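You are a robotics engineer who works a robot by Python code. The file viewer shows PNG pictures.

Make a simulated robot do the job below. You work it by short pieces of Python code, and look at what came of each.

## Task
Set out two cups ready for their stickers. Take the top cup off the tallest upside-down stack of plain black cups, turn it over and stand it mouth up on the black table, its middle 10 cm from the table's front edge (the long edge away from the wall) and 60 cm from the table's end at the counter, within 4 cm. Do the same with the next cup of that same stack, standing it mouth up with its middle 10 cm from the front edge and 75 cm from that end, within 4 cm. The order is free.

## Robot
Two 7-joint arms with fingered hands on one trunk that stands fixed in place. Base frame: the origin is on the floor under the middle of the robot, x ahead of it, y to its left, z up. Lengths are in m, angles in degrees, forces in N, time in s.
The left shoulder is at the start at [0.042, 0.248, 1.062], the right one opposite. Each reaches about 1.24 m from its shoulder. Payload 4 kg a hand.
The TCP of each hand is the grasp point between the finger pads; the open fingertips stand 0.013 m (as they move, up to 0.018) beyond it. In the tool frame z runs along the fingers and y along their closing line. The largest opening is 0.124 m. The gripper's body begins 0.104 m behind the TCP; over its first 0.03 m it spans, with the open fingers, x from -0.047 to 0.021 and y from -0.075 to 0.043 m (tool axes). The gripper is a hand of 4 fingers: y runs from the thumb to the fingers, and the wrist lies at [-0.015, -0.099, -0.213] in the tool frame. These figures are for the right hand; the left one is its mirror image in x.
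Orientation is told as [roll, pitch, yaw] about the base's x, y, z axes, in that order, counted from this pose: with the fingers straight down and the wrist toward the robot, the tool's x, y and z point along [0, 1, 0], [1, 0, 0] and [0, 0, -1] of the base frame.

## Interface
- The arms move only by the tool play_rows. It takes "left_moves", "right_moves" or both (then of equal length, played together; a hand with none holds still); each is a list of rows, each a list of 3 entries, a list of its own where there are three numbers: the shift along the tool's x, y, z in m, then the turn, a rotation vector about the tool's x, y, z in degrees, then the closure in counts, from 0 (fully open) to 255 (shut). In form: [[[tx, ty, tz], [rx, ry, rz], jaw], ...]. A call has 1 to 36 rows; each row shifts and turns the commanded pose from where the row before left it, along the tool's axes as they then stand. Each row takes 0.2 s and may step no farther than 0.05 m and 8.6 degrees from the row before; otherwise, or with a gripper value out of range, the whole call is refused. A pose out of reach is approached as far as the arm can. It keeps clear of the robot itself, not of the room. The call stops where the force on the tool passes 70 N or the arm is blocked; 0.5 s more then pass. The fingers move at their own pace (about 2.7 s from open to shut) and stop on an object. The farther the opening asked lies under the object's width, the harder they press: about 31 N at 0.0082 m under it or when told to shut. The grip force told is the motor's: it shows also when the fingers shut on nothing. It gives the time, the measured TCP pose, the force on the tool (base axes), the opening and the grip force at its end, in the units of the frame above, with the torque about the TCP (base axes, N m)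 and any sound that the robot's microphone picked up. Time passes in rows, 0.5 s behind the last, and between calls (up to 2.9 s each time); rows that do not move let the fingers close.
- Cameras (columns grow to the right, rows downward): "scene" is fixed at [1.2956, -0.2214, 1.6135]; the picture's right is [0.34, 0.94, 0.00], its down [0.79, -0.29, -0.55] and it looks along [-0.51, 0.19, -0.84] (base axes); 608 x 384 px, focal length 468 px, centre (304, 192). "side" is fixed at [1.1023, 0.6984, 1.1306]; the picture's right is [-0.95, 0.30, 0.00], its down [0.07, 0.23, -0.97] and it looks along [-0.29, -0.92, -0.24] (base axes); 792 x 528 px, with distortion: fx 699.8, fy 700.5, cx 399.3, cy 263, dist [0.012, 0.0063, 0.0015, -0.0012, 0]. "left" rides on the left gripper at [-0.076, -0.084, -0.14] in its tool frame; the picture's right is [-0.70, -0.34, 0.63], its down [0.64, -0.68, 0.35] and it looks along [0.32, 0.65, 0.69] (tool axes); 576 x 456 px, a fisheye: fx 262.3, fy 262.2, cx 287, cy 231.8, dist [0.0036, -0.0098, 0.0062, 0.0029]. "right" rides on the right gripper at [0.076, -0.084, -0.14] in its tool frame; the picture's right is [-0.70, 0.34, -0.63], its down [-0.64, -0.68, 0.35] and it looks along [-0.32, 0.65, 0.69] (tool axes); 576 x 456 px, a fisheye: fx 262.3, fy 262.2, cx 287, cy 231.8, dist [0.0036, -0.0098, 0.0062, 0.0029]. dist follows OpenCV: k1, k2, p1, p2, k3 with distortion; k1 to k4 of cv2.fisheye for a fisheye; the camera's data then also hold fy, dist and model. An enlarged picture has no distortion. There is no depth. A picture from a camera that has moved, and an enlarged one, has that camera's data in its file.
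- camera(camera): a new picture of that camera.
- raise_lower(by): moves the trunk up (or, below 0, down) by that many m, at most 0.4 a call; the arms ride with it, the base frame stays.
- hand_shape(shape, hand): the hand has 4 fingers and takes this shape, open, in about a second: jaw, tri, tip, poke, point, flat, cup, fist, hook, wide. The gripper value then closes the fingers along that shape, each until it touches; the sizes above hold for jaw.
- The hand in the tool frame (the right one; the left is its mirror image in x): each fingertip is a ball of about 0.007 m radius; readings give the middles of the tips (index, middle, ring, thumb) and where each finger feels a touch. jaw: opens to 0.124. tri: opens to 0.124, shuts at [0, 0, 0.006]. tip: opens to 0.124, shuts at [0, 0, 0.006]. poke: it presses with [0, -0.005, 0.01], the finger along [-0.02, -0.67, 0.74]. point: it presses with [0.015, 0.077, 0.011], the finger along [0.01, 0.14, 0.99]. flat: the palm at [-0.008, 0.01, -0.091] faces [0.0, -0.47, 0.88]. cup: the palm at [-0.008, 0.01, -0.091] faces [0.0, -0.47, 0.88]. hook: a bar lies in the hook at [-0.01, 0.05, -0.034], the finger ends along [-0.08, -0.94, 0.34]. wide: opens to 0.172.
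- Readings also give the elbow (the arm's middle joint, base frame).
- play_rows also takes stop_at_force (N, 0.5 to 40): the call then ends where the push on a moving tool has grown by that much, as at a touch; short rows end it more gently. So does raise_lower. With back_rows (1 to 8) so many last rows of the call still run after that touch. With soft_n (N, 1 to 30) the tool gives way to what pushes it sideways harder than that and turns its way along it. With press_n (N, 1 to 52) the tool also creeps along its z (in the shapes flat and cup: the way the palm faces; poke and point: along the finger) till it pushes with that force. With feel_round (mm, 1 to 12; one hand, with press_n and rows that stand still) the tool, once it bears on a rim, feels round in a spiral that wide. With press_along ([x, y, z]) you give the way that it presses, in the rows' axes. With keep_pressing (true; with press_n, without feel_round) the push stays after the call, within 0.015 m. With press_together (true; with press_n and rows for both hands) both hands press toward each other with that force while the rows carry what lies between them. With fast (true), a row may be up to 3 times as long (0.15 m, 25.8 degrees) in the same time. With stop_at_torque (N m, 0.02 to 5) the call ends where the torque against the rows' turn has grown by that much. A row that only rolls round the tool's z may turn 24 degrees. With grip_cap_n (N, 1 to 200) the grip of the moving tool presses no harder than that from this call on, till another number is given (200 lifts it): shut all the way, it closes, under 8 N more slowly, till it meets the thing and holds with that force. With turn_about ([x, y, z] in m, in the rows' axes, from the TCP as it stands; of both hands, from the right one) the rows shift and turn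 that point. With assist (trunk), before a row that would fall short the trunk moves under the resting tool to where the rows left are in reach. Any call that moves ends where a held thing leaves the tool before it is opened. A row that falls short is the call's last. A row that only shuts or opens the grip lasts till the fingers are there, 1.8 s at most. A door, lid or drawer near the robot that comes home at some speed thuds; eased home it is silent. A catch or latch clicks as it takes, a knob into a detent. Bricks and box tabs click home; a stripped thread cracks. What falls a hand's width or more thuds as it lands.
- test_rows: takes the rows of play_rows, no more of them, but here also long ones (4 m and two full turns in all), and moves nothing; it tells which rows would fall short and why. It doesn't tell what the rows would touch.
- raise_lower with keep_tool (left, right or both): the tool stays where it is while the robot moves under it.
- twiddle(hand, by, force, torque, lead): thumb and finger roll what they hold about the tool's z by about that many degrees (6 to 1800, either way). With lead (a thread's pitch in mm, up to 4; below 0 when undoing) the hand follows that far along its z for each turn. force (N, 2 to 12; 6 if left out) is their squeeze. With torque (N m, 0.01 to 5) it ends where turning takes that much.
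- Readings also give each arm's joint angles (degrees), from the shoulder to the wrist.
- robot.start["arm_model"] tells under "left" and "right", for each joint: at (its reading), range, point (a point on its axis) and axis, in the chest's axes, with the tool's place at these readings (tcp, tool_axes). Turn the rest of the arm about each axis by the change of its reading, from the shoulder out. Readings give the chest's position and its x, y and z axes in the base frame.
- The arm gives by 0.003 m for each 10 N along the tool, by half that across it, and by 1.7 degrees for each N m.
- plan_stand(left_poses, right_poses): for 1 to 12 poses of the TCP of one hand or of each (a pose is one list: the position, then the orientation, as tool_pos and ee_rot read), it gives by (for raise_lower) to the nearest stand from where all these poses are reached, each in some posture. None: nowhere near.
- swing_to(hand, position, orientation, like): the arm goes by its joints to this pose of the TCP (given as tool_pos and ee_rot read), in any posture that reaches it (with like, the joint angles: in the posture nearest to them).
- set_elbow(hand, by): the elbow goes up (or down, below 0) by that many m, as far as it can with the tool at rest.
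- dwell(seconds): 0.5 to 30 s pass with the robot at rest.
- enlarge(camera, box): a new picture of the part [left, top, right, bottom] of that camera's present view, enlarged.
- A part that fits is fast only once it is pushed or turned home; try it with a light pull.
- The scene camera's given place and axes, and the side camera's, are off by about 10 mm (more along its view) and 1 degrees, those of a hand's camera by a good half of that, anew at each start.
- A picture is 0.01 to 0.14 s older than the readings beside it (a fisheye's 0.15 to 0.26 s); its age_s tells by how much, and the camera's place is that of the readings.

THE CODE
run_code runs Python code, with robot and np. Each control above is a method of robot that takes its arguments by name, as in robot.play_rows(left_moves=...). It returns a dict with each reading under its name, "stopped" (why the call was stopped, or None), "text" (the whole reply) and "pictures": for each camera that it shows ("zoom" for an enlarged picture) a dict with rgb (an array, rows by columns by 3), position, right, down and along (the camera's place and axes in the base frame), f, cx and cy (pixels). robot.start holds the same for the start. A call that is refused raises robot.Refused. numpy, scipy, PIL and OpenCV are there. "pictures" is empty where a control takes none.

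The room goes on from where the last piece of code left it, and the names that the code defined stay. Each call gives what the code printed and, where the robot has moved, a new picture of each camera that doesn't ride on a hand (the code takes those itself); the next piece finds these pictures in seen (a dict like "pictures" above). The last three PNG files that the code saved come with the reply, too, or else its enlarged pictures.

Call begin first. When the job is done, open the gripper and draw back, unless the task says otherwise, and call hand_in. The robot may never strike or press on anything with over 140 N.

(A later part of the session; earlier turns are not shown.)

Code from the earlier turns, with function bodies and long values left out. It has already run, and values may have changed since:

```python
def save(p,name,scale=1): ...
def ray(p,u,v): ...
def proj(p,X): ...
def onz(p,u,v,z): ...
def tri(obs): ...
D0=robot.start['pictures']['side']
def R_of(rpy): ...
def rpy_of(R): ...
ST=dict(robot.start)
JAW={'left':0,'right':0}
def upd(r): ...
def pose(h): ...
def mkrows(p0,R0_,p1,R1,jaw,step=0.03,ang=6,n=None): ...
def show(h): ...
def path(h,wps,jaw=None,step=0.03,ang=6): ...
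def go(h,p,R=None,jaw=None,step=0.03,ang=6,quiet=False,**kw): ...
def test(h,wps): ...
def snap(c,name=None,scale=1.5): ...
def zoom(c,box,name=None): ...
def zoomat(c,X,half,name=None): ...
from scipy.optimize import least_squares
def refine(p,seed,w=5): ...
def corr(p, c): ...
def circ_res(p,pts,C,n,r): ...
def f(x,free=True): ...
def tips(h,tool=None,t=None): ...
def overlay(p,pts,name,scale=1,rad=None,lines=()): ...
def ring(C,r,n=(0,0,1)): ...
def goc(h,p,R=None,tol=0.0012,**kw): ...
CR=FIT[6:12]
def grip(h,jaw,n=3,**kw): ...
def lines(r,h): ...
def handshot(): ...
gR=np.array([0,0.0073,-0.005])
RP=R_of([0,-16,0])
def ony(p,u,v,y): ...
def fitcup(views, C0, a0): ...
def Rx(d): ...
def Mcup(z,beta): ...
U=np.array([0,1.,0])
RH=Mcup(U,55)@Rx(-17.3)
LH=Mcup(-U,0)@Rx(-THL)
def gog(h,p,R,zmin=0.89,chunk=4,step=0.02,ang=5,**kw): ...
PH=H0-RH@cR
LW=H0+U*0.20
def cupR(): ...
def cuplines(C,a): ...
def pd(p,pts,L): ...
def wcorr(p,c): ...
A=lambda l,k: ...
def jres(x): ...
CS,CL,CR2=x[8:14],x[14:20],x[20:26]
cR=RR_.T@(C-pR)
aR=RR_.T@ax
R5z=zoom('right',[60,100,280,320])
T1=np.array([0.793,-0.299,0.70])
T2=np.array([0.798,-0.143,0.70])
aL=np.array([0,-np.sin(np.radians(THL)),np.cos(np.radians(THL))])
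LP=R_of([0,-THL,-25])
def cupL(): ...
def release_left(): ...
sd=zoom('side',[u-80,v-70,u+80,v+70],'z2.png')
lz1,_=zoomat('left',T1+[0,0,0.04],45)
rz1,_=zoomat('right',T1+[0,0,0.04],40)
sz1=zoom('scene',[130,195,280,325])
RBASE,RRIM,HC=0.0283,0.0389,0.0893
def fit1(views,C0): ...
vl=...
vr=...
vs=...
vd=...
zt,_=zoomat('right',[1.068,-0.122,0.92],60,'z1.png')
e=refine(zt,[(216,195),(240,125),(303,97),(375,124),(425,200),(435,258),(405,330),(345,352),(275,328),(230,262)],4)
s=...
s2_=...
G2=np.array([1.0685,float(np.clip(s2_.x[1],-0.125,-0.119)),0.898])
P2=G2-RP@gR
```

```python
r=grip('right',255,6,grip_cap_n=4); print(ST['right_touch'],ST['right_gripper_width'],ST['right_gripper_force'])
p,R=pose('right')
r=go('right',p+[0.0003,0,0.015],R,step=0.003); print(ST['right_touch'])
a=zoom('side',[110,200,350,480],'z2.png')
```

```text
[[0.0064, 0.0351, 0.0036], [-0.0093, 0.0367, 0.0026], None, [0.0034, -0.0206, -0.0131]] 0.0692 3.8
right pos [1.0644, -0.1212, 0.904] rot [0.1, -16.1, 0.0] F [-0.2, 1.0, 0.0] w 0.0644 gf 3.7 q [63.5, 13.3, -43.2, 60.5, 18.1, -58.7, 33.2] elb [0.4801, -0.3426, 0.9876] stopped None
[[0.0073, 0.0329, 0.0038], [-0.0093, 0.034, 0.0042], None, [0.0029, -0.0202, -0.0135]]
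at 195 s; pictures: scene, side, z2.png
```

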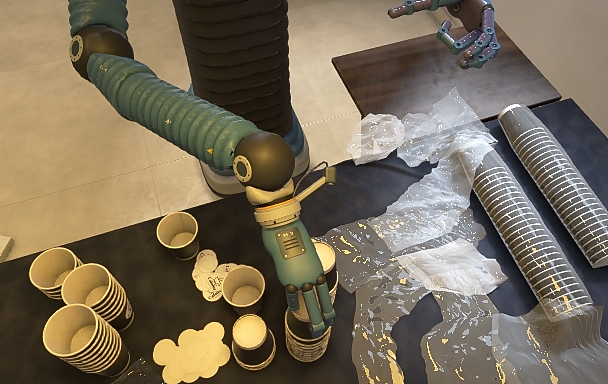

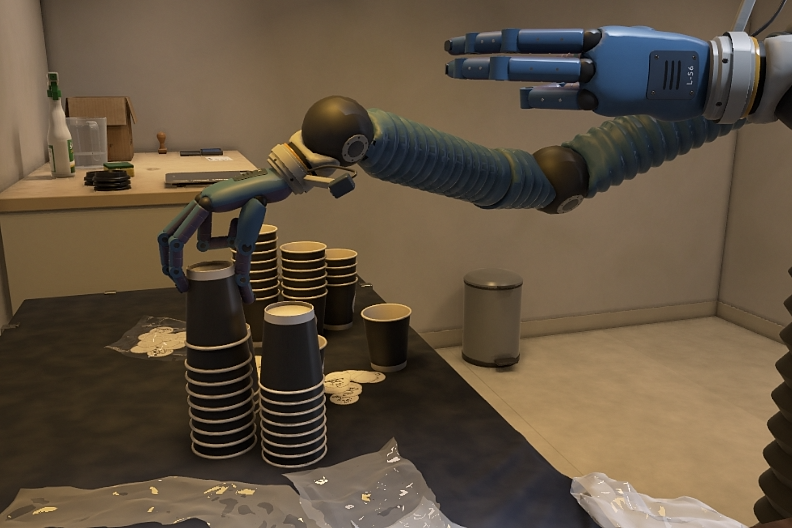

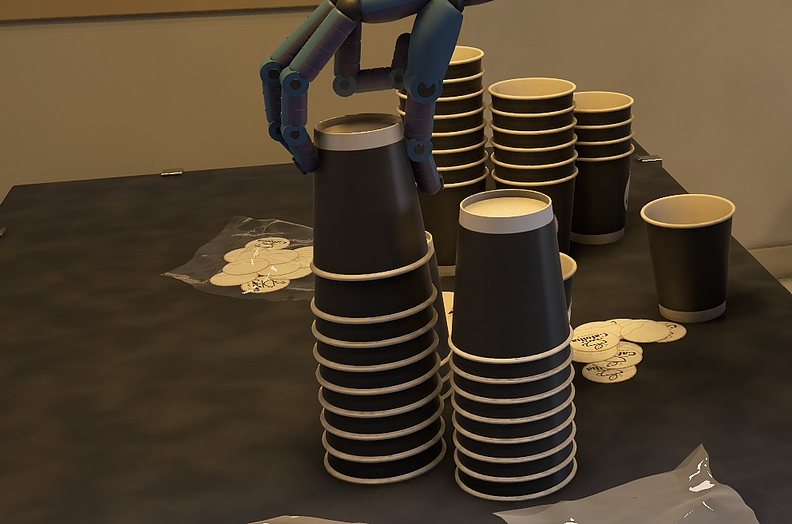

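```python
p,R=pose('right')
go('right',[1.063,-0.1218,p[2]+0.115],R,step=0.008); print(ST['right_touch'])
a=zoom('side',[110,130,350,480],'z1.png')
go('right',[0.95,-0.13,1.11],None,step=0.02)
goc('right',PH,RH,step=0.02,ang=4); print(ST['right_touch'],ST['right_gripper_width'])
gog('left',LW-U*0.03,LH,chunk=3,step=0.015,zmin=0.91)
RBASE,RRIM,HC=0.0266,0.038,0.0888
C,ax=cupR(); TT=np.vstack([tips('right'),tips('left')])
sz=zoom('scene',[220,0,420,130]); overlay(wcorr(sz,CS),TT,'z1.png',1.6,0.007,cuplines(C,ax))
B2=zoom('right',[150,160,400,410]); overlay(corr(B2,CR2),TT,'z2.png',1.3,0.007,cuplines(C,ax))
lz=zoom('left',[280,240,480,440]); overlay(corr(lz,CL),TT,'z3.png',1.3,0.007,cuplines(C,ax))
```

```text
right pos [1.0615, -0.1215, 1.021] rot [0.1, -15.9, -0.1] F [-0.6, -0.1, -0.2] w 0.0628 gf 3.9 q [69.7, 13.9, -42.4, 63.2, 21.9, -66.5, 31.4] elb [0.5001, -0.3503, 1.0373] stopped None
[[0.0072, 0.0322, 0.0045], [-0.0083, 0.033, 0.0034], None, [0.0036, -0.017, -0.0139]]
right pos [0.9491, -0.1297, 1.1102] rot [0.1, -16.0, 0.0] F [-0.7, 0.1, -0.8] w 0.0627 gf 4.4 q [67.7, 20.5, -40.0, 85.9, 23.9, -83.1, 35.5] elb [0.4791, -0.4088, 1.0311] stopped None
right pos [0.8155, -0.0739, 1.1464] rot [67.5, 51.4, -28.1] F [0.5, -0.1, -0.3] w 0.0627 gf 3.3 q [50.3, 13.2, -12.0, 101.1, 51.4, -98.3, 114.2] elb [0.4235, -0.3615, 0.8987] stopped None
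[[0.0068, 0.0323, 0.0038], [-0.0094, 0.033, 0.004], None, [0.0036, -0.0182, -0.0137]] 0.0627
  elbow [0.3277, 0.5789, 0.9568] 
  elbow [0.3432, 0.5463, 0.9294] 
left pos [0.8198, 0.0658, 1.1397] rot [-90.2, 0.0, 23.8] F [-0.9, 0.0, -0.2] w 0.1152 gf 0.0 q [47.7, 37.5, -41.0, 111.2, 18.0, -34.2, 128.4] elb [0.3432, 0.5463, 0.9294] stopped None
at 213 s; pictures: scene, side, z1.png, z2.png, z3.png
```

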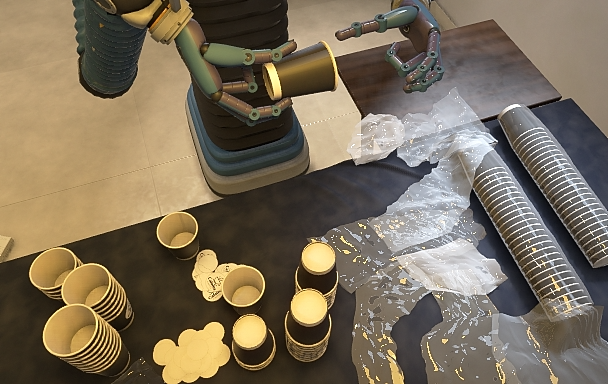

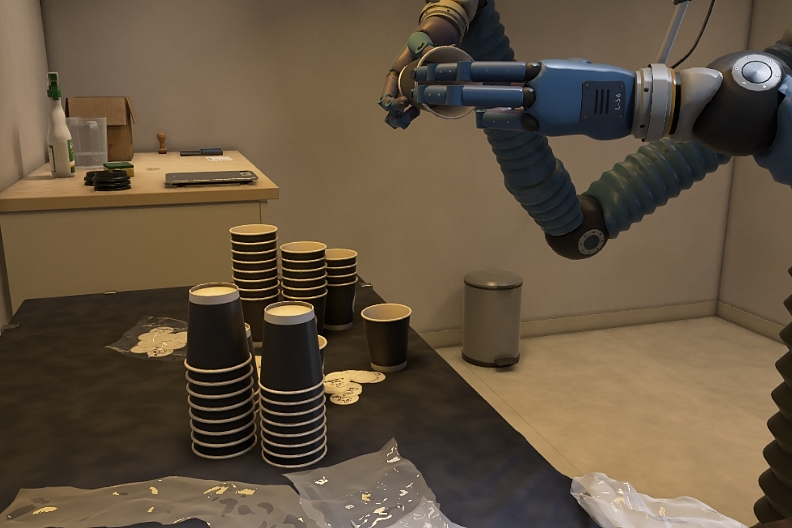

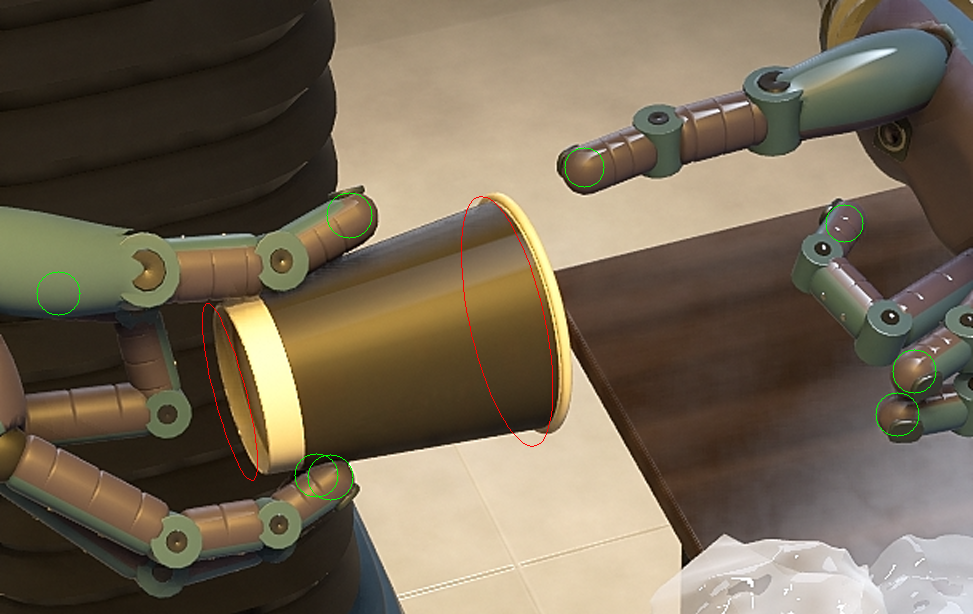

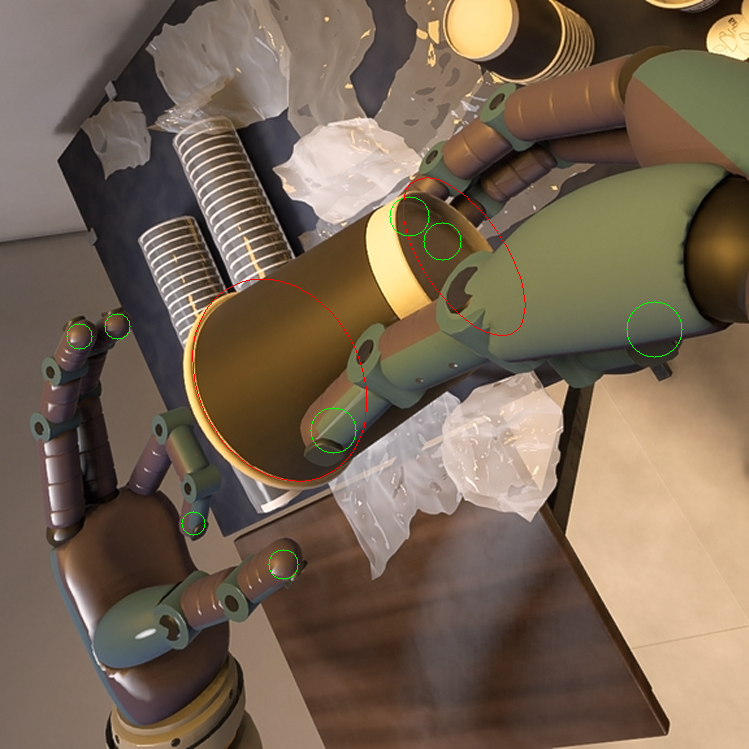

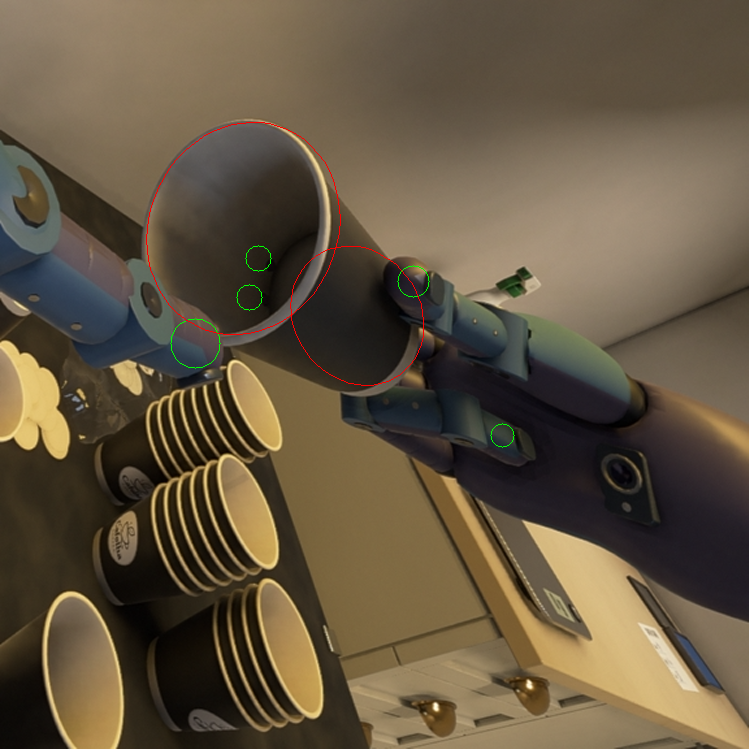

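```python
cR=cR+0.0035*aR; mL=np.array([0,0.0155,-0.0249])+0.0015*aL; bL=mL+0.0893*aL
C,ax=cupR(); MO=C+HC*ax; PL=MO-LH@mL; print(PL)
JAW['left']=0; grip('left',0,1)
gog('left',PL+U*0.06,LH,chunk=3,step=0.015,zmin=0.90)
C,ax=cupR(); MO=C+HC*ax; PL=MO-LH@mL
r=goc('left',PL,LH,step=0.01,stop_at_force=2.5)
if not r['stopped']:
    grip('left',75,2,grip_cap_n=3)
    sz=zoom('scene',[220,0,420,130],'z1.png')
    r=grip('left',255,6,grip_cap_n=3); print(ST['left_touch'],ST['left_gripper_width'],ST['left_gripper_force'],ST['right_touch'],ST['left_mean force'])
sz=zoom('scene',[220,0,420,130],'z2.png')
lz=zoom('left',[190,160,450,420],'z3.png')
```

```text
[ 0.8146 -0.0389  1.1417]
  elbow [0.3564, 0.5216, 0.9219] 
  elbow [0.3631, 0.511, 0.9171] 
left pos [0.8146, 0.0207, 1.1406] rot [-89.8, -0.3, 23.9] F [0.2, 0.1, -1.3] w 0.1152 gf 0.0 q [48.2, 33.0, -42.0, 111.5, 14.3, -37.8, 128.8] elb [0.3631, 0.511, 0.9171] stopped None
left pos [0.8144, -0.0379, 1.1431] rot [-90.0, 0.0, 24.2] F [0.7, 0.7, 0.2] w 0.1152 gf 0.2 q [49.2, 26.9, -43.6, 110.3, 9.6, -41.5, 129.9] elb [0.3827, 0.4588, 0.9058] stopped None
[[-0.009, 0.0481, -0.0075], [0.0069, 0.0392, 0.0018], None, [-0.0014, -0.0237, -0.0177]] 0.0806 3.2 [[0.007, 0.0321, 0.0028], [-0.0083, 0.0342, 0.0037], None, [0.0038, -0.0178, -0.0145]] [-0.44, -0.18, -0.07]
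at 224 s; pictures: scene, side, z1.png, z2.png, z3.png
```

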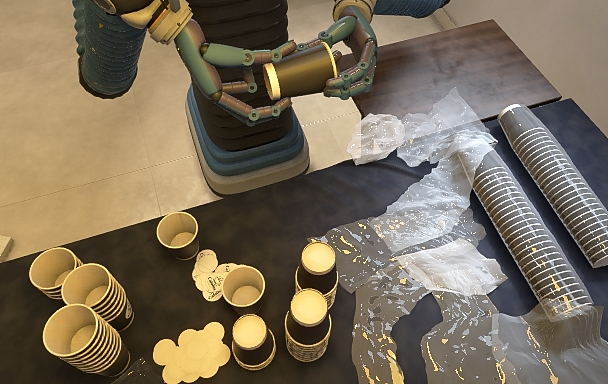

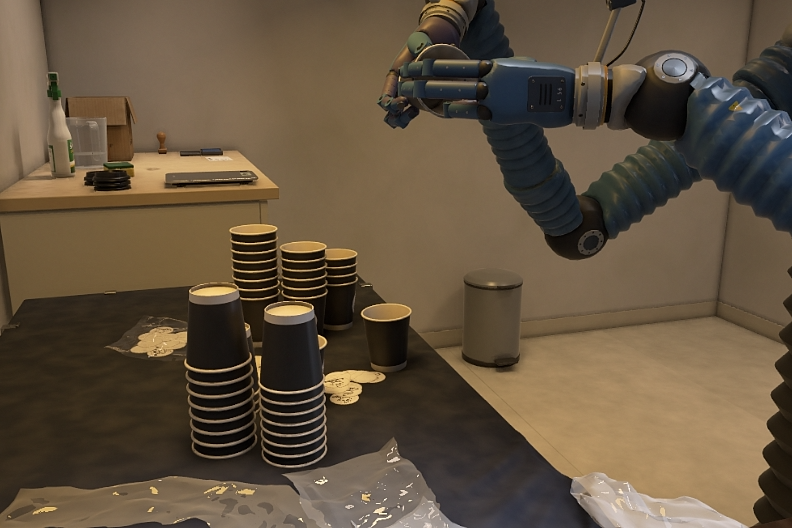

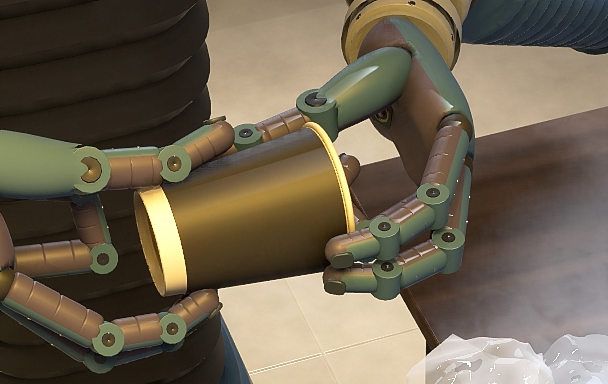

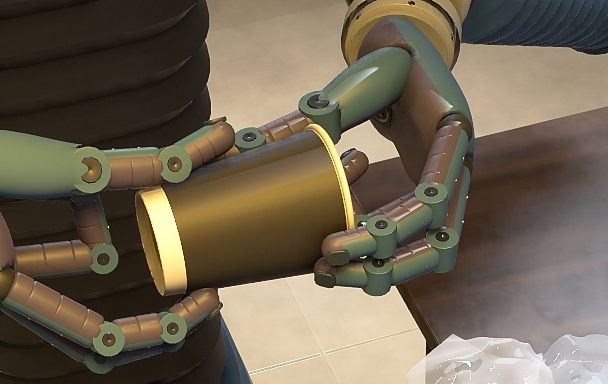

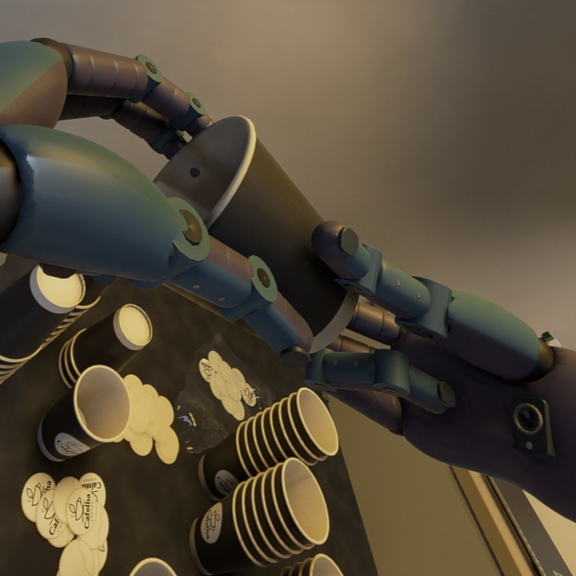

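```python
r=grip('right',40,3); print(ST['left_touch'],ST['left_gripper_width'],ST['left_gripper_force'],r['stopped'],ST['right_gripper_width'])
assert r['stopped'] is None and ST['left_gripper_width']>0.07
p,R=pose('right'); go('right',p-U*0.09,R,step=0.015)
go('right',[0.80,-0.32,1.14],None,step=0.025)
go('right',[0.72,-0.47,1.08],[0,0,25],step=0.025)
print(ST['left_touch'],ST['left_gripper_width'])
assert ST['left_gripper_width']>0.07
gog('left',[0.79,-0.10,1.04],LP,chunk=5,step=0.02,ang=5,zmin=0.89)
gog('left',T2+[0,0,0.06]-LP@bL,LP,chunk=6,step=0.02,ang=5,zmin=0.87)
print(ST['left_touch'],ST['left_gripper_width'])
RBASE,RRIM,HC=0.0272,0.038,0.0893
C,ax=cupL(); print(C,ax)
u,v=proj(D0,C+[0,0,0.03])[0]; sd=zoom('side',[u-90,v-90,u+90,v+90]); overlay(sd,tips('left'),'z1.png',1.3,0.007,cuplines(C,ax))
rz,_=zoomat('right',C+[0,0,0.03],55); overlay(corr(rz,CR2),tips('left'),'z2.png',1.3,0.007,cuplines(C,ax)+[ring(T2,RBASE)])
lz=zoom('left',[190,160,450,420]); overlay(corr(lz,CL),tips('left'),'z3.png',1.3,0.007,cuplines(C,ax)+[ring(T2,RBASE)])
```

```text
[[-0.0086, 0.0477, -0.0059], [0.0075, 0.0412, 0.0021], None, [-0.0007, -0.0249, -0.0158]] 0.0815 3.5 None 0.1053
right pos [0.8154, -0.163, 1.1449] rot [67.5, 51.5, -28.0] F [0.6, 0.0, -0.3] w 0.1053 gf 0.1 q [49.4, 18.1, -6.7, 100.2, 56.2, -100.0, 109.6] elb [0.4088, -0.4053, 0.9008] stopped None
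right pos [0.7992, -0.3199, 1.1402] rot [67.2, 51.6, -28.3] F [-0.3, -0.3, 0.2] w 0.1052 gf 0.1 q [46.9, 30.1, -0.7, 96.8, 67.3, -100.1, 102.4] elb [0.3624, -0.5075, 0.9163] stopped None
right pos [0.7212, -0.4702, 1.0811] rot [0.0, 0.2, 24.9] F [-0.6, 0.2, 0.0] w 0.1052 gf 0.1 q [47.4, 51.7, -14.0, 103.0, 67.1, -93.1, -0.1] elb [0.2781, -0.6491, 1.0035] stopped None
[[-0.0082, 0.0488, -0.0058], [0.0079, 0.041, 0.0028], None, [-0.0014, -0.0252, -0.0173]] 0.0815
  elbow [0.4148, 0.505, 0.9929] 
  elbow [0.445, 0.5144, 1.0666] 
  elbow [0.4734, 0.4895, 1.134] 
  elbow [0.4926, 0.4532, 1.1726] 
left pos [0.7884, -0.1005, 1.0402] rot [-0.3, -23.9, -24.8] F [0.2, -0.4, 0.6] w 0.0814 gf 2.9 q [87.4, 27.2, -85.7, 105.5, 33.0, -59.9, 67.3] elb [0.4926, 0.4532, 1.1726] stopped None
  elbow [0.4939, 0.43, 1.1103] 
  elbow [0.4853, 0.402, 1.0405] 
left pos [0.7956, -0.1403, 0.8212] rot [0.1, -23.8, -25.0] F [-0.5, -0.6, -0.4] w 0.0814 gf 3.3 q [72.5, 21.3, -90.9, 95.9, 13.1, -53.1, 74.5] elb [0.4853, 0.402, 1.0405] stopped None
[[-0.0092, 0.0493, -0.0063], [0.0084, 0.0413, 0.003], None, [-0.0019, -0.0248, -0.0166]] 0.0814
[ 0.7991 -0.1418  0.7594] [ 0.0025 -0.0029  1.    ]
at 246 s; pictures: scene, side, z1.png, z2.png, z3.png
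```

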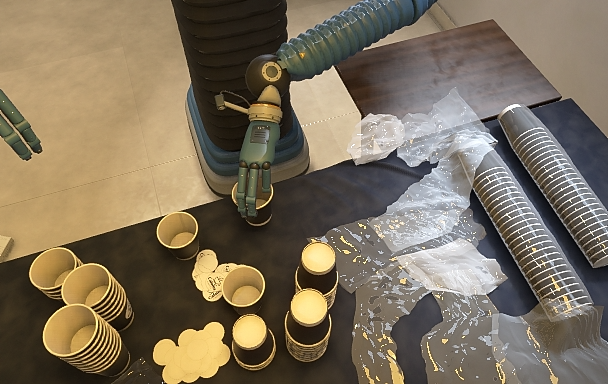

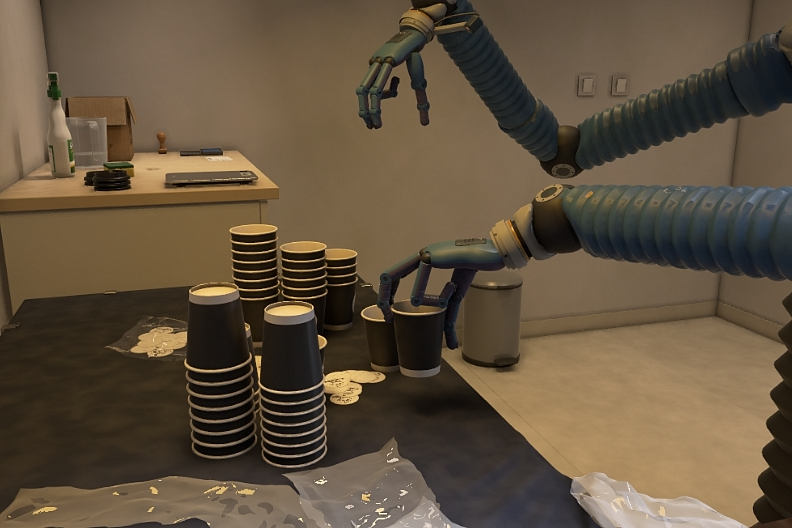

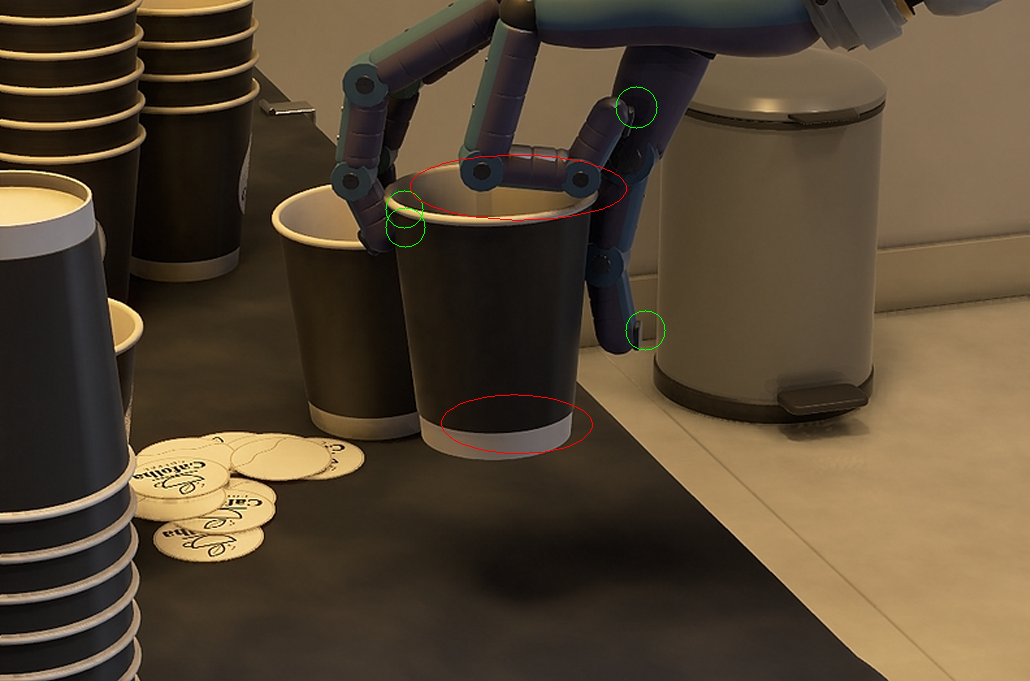

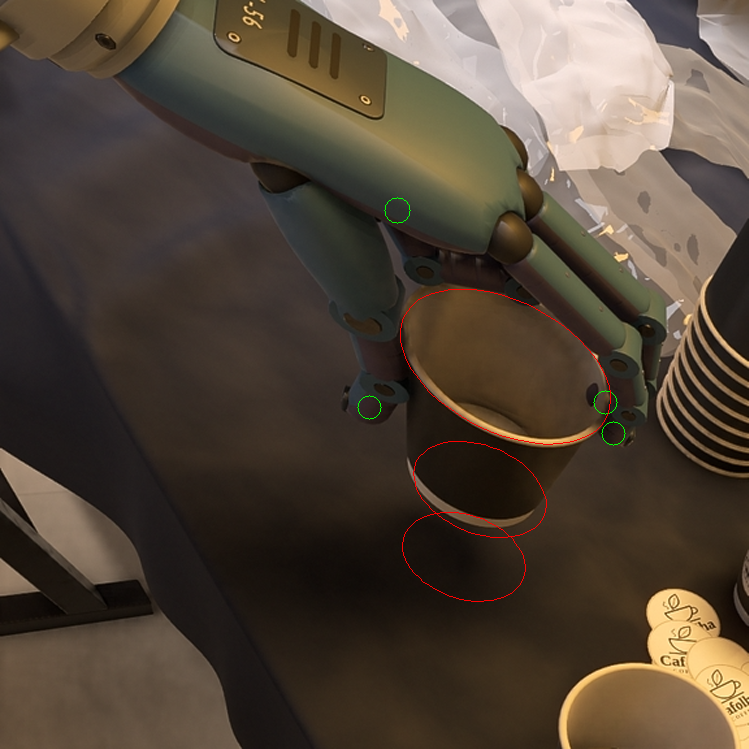

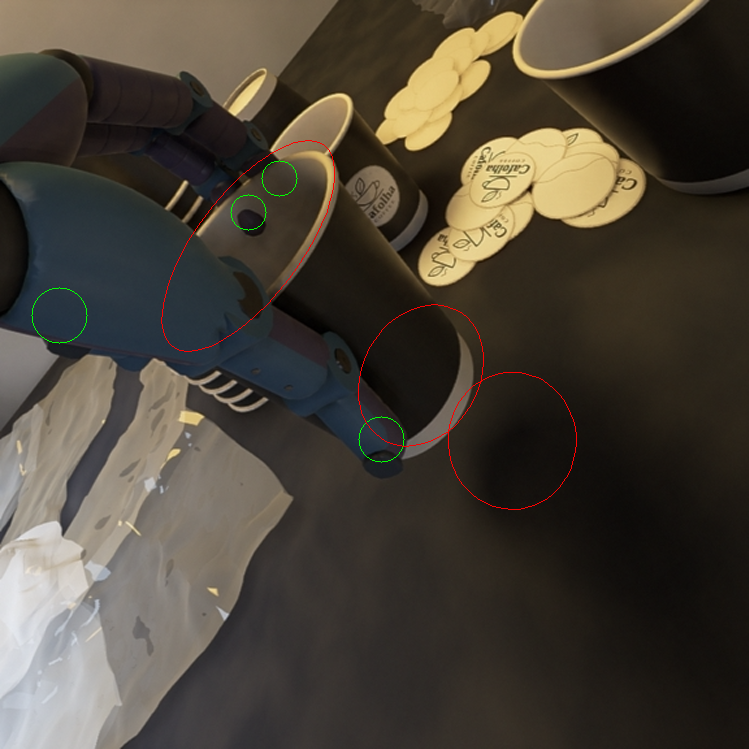

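```python
goc('left',T2+[0,0,0.014]-LP@bL,LP,step=0.01,stop_at_force=2.5)
print(cupL())
r=go('left',T2+[0,0,-0.003]-LP@bL,LP,step=0.001,stop_at_force=1.0)
print(cupL(),ST['left_touch'])
r=upd(robot.dwell(seconds=0.6)); print(ST['left_mean force'])
C,ax=cupL()
u,v=proj(D0,C+[0,0,0.04])[0]; sd=zoom('side',[u-80,v-70,u+80,v+70],'z1.png')
lz=zoom('left',[190,160,450,420]); overlay(corr(lz,CL),tips('left'),'z3.png',1.3,0.007,cuplines(C,ax)+[ring(T2,RBASE)])
```

```text
left pos [0.7947, -0.1413, 0.7758] rot [0.2, -24.2, -25.0] F [-0.6, 0.0, 0.4] w 0.0814 gf 3.6 q [69.8, 20.7, -92.2, 93.6, 8.6, -51.1, 76.9] elb [0.4785, 0.3962, 1.0172] stopped None
(array([ 0.7986, -0.1429,  0.7141]), array([-0.0045, -0.0014,  1.    ]))
left pos [0.7951, -0.1403, 0.7615] rot [-0.1, -24.1, -25.1] F [-0.3, 0.0, -0.2] w 0.0808 gf 2.9 q [68.5, 20.5, -92.0, 92.5, 7.6, -49.8, 76.9] elb [0.4757, 0.3958, 1.0053] stopped stopped in row 17 (left hand): the force on the tool changed by as much as was asked; the commanded pose now lies on the row's line, as far along as the tool got
(array([ 0.7988, -0.1421,  0.6998]), array([-0.0009,  0.0022,  1.    ])) [[-0.0091, 0.0503, -0.01], [0.0078, 0.0408, 0.0033], None, [-0.0008, -0.0236, -0.0188]]
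[-0.28, -0.13, 0.54]
at 253 s; pictures: scene, side, z1.png, z3.png
```

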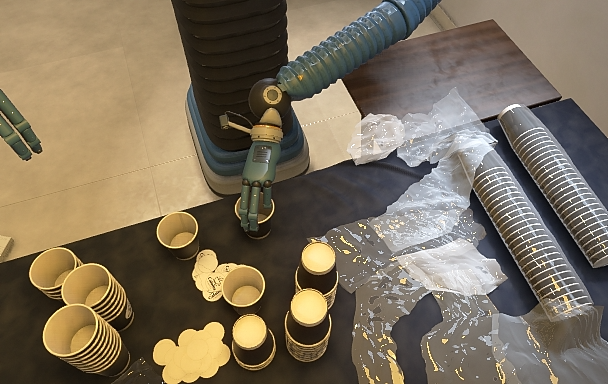

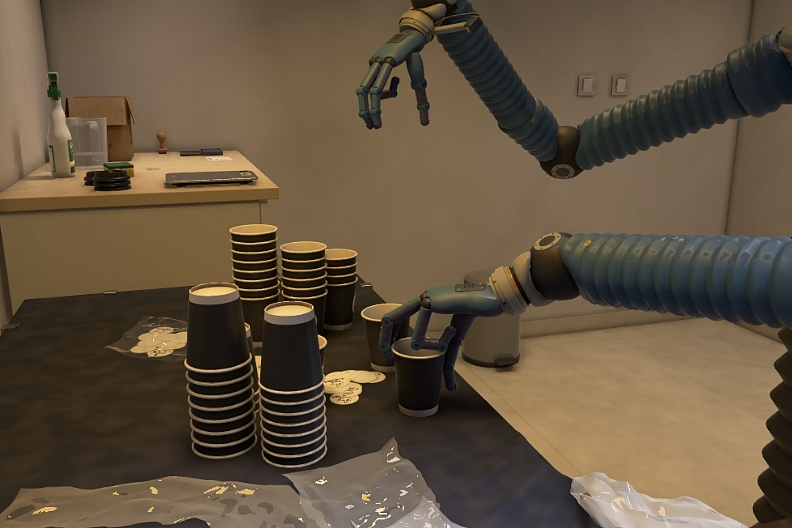

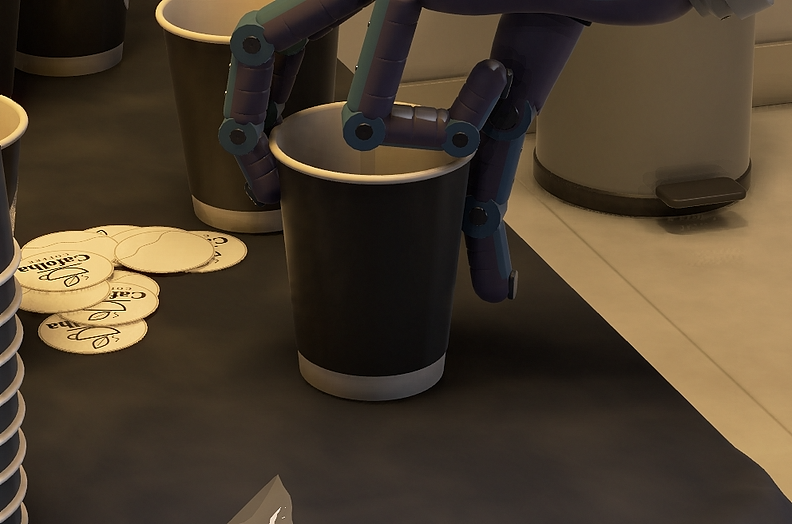

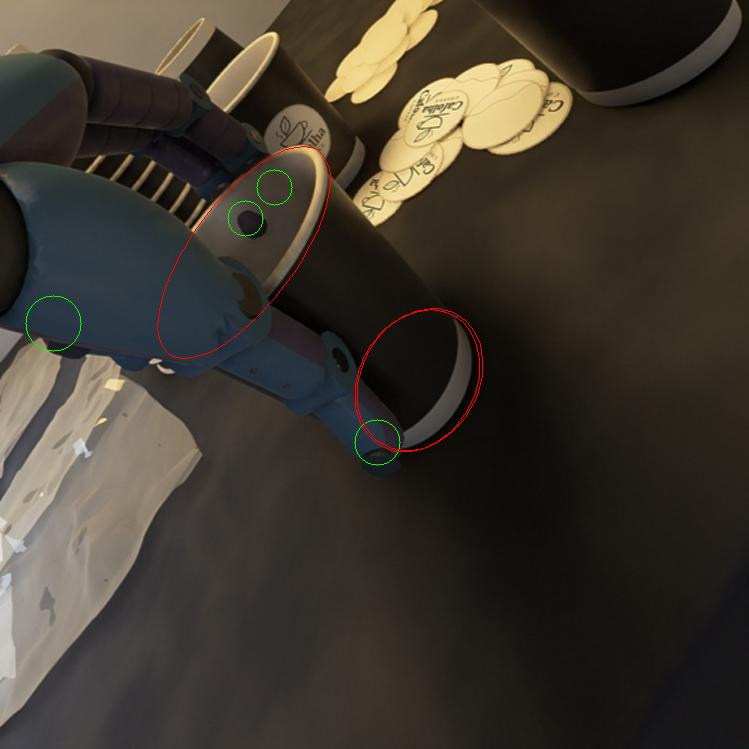

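```python
r=release_left(); show('left')
sd=zoom('side',[u-80,v-70,u+80,v+70],'z1.png')
p,R=pose('left')
go('left',p+[0,0,0.02],R,step=0.005)
go('left',p+[0,0,0.17],R,step=0.015)
RBASE,RRIM,HC=0.0283,0.0389,0.0893
UP=np.array([0,0,1.]); LL=cuplines(T1+[0,0,0.001],UP)+cuplines(T2+[0,0,0.001],UP)
sd=zoom('side',[330,290,490,430],'z1.png')
rz2,_=zoomat('right',(T1+T2)/2+[0,0,0.04],70); overlay(corr(rz2,CR2),[],'z2.png',1.3,0.007,LL)
lz2,_=zoomat('left',(T1+T2)/2+[0,0,0.04],110); overlay(corr(lz2,CL),[],'z3.png',1.3,0.007,LL)
```

```text
left pos [0.7951, -0.1407, 0.7713] rot [-0.1, -24.1, -25.1] F [1.3, 0.4, -0.2] w 0.1191 gf 0.1 q [69.0, 20.8, -91.6, 93.3, 8.5, -50.4, 76.3] elb [0.4744, 0.3979, 1.014] stopped None
left pos [0.7956, -0.1407, 0.7914] rot [-0.1, -24.1, -25.1] F [-0.6, 0.3, -0.1] w 0.1191 gf 0.0 q [70.1, 21.1, -90.9, 94.5, 10.2, -51.4, 75.2] elb [0.4784, 0.4013, 1.0205] stopped None
left pos [0.7952, -0.1404, 0.9413] rot [-0.1, -24.1, -25.1] F [-0.5, -0.7, 0.2] w 0.1191 gf 0.1 q [80.4, 22.6, -87.9, 100.8, 23.4, -57.7, 70.4] elb [0.499, 0.4147, 1.1079] stopped None
at 260 s; pictures: scene, side, z1.png, z2.png, z3.png
```

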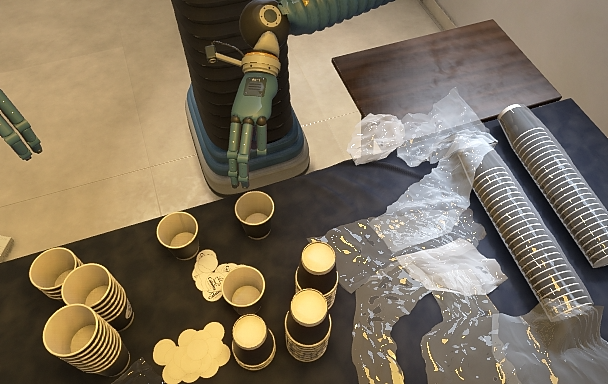

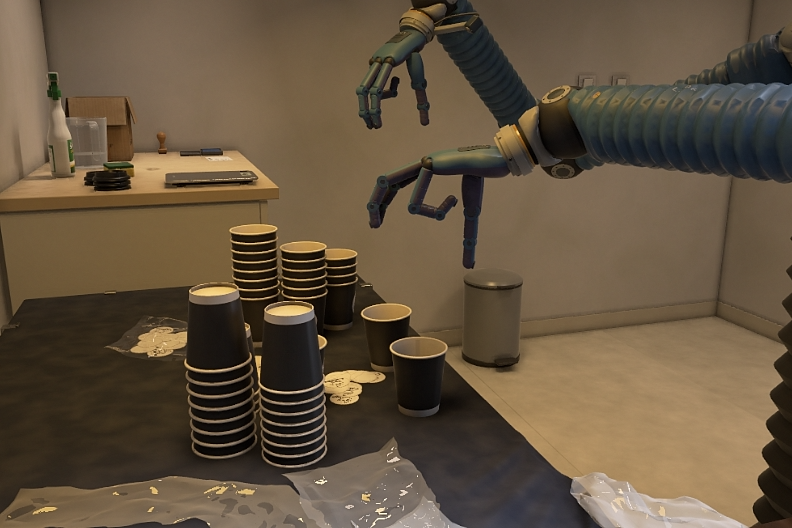

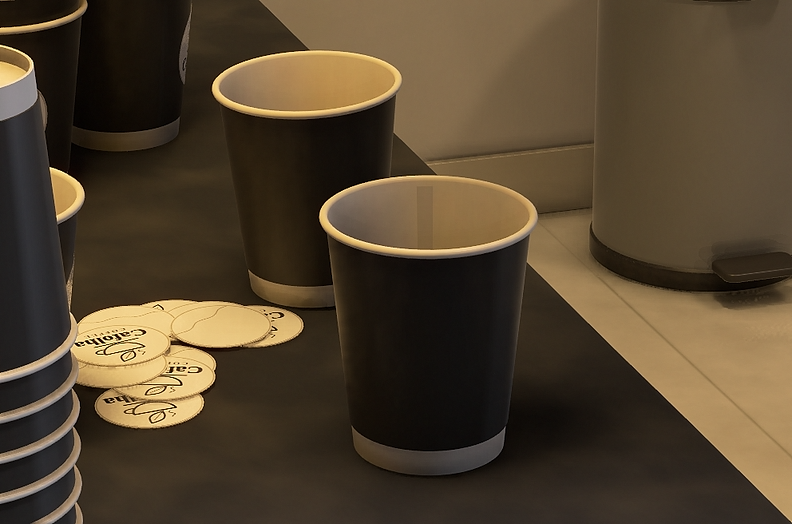

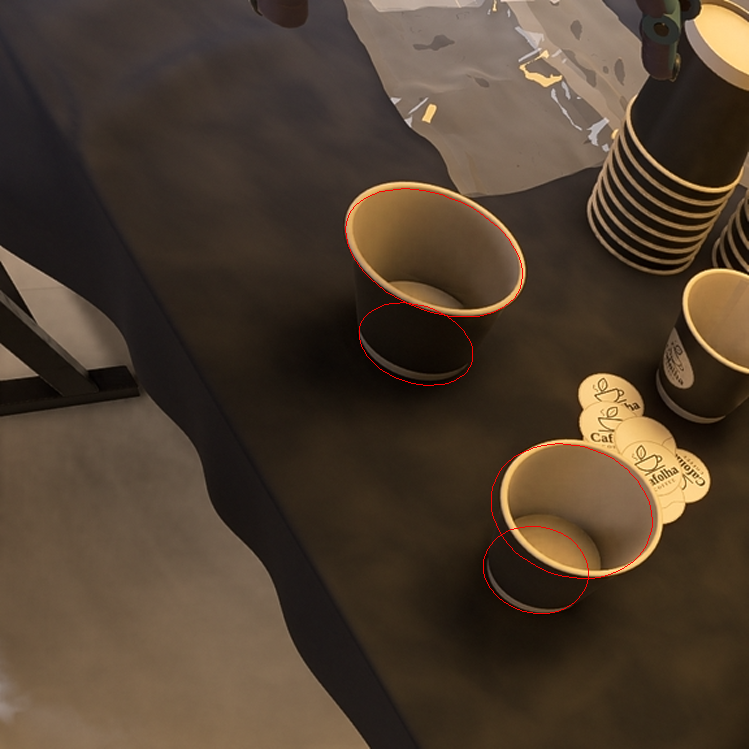

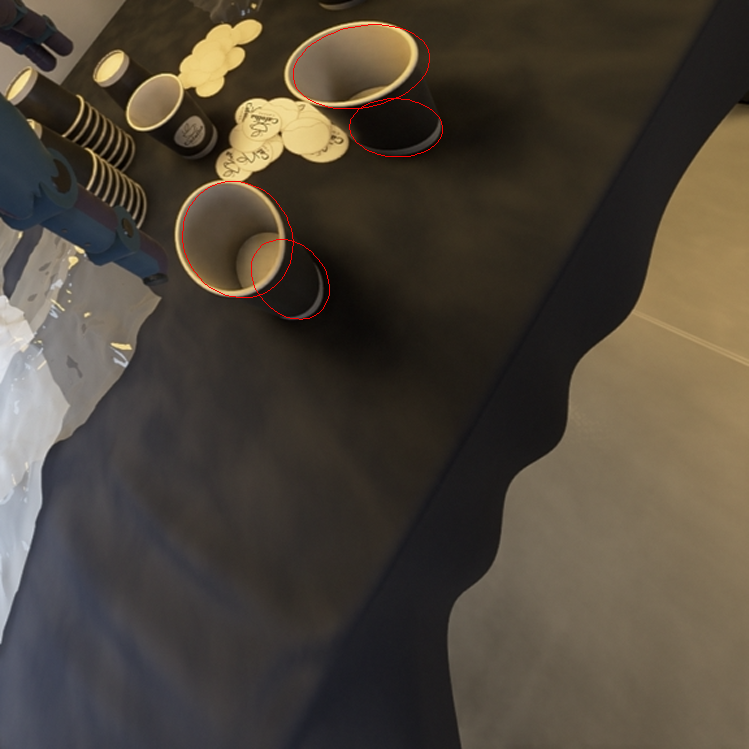

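```python
def enh(p,g=3.0):
    q=dict(p); q['rgb']=np.clip(p['rgb'].astype(float)*g,0,255).astype(np.uint8); return q
overlay(enh(corr(R5z,CR2),3.5),[],'z1.png',1.5,None,[ring(T1,0.0283),ring(T2,0.0283)])
go('left',[0.80,-0.22,0.93],LP,step=0.02)
lz3,_=zoomat('left',T1+[0,0,0.02],50); save(enh(lz3,2.8),'z2.png',1.4)
rz3,_=zoomat('right',T1+[-0.01,0,0.01],25); save(enh(rz3,2.8),'z3.png',1.4)
```

```text
left pos [0.7983, -0.2198, 0.9302] rot [-0.1, -24.1, -25.1] F [-0.2, -0.2, -0.1] w 0.1191 gf 0.1 q [80.0, 14.1, -88.3, 94.0, 21.9, -59.1, 71.8] elb [0.5183, 0.3405, 1.1002] stopped None
at 262 s; pictures: scene, side, z1.png, z2.png, z3.png
```

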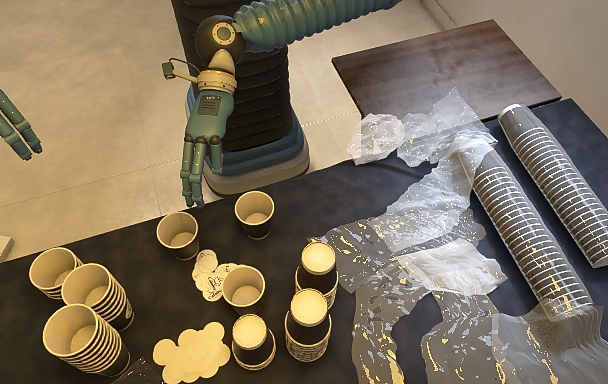

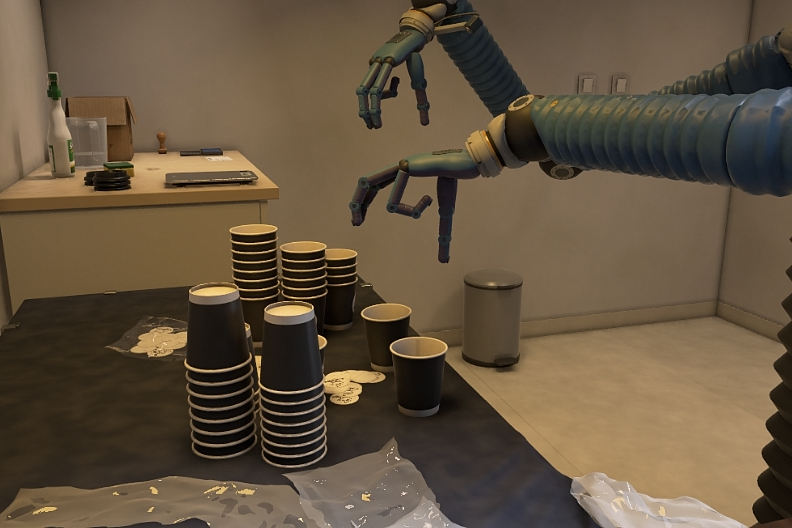

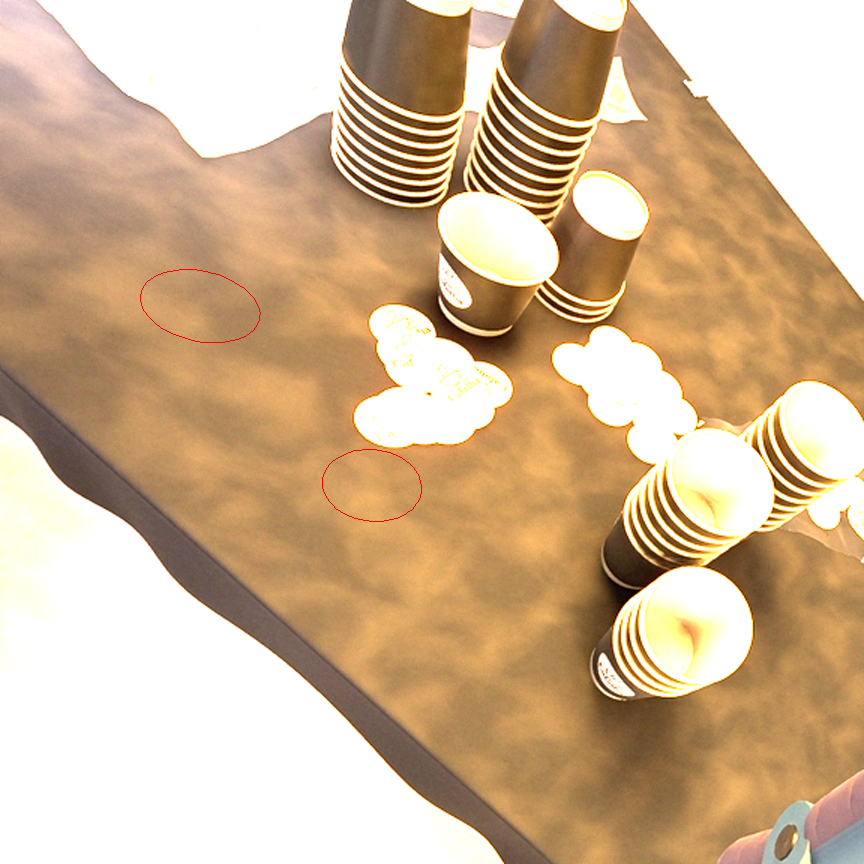

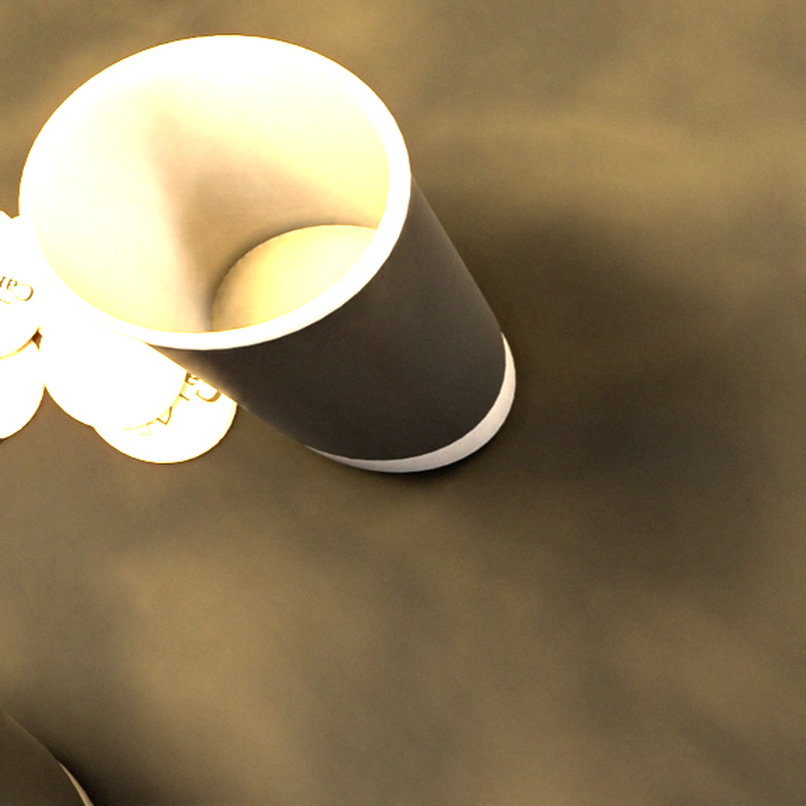

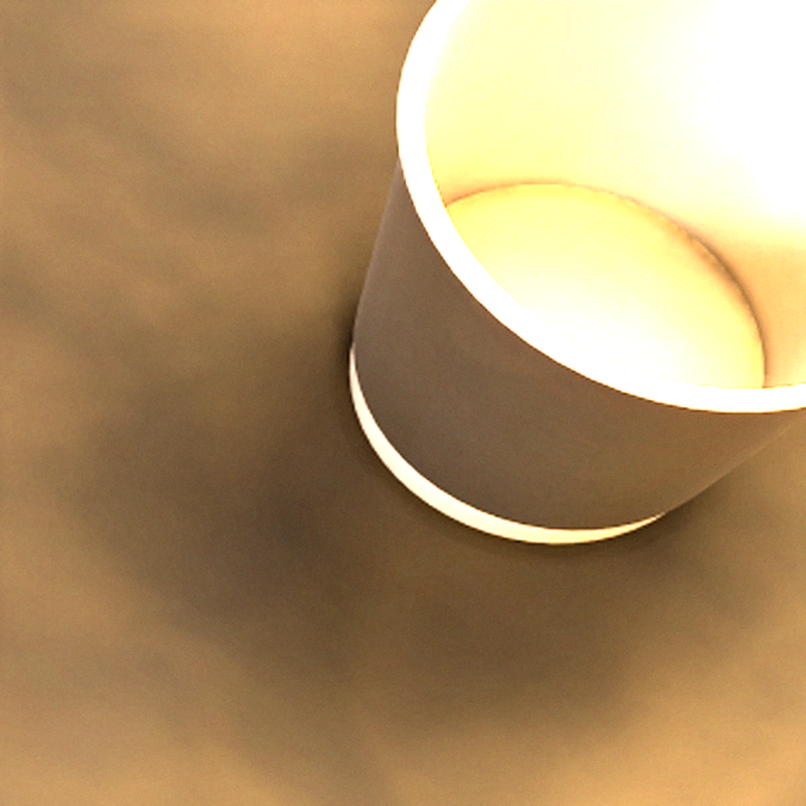

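```python
MO=np.array([0.7975,-0.300,0.7908]); PL=MO-LP@mL
JAW['left']=0
goc('left',PL+[0,0,0.10],LP,step=0.02)
r=goc('left',PL,LP,step=0.01,stop_at_force=2.0)
sd=zoom('side',[320,270,480,410],'z1.png')
lz=zoom('left',[190,160,450,420]); overlay(corr(lz,CL),tips('left'),'z2.png',1.3,0.007,cuplines(*cupL()))
```

```text
left pos [0.7946, -0.2988, 0.8625] rot [0.1, -23.8, -25.1] F [0.0, 0.2, -0.8] w 0.1154 gf 0.2 q [75.6, 5.3, -90.4, 84.7, 16.3, -57.9, 74.6] elb [0.519, 0.259, 1.0631] stopped None
left pos [0.7935, -0.2977, 0.765] rot [0.0, -23.6, -25.1] F [-0.5, 0.4, 0.2] w 0.1154 gf 0.1 q [69.4, 4.0, -92.8, 79.2, 8.8, -53.2, 78.0] elb [0.4985, 0.2475, 1.0058] stopped None
at 269 s; pictures: scene, side, z1.png, z2.png
```

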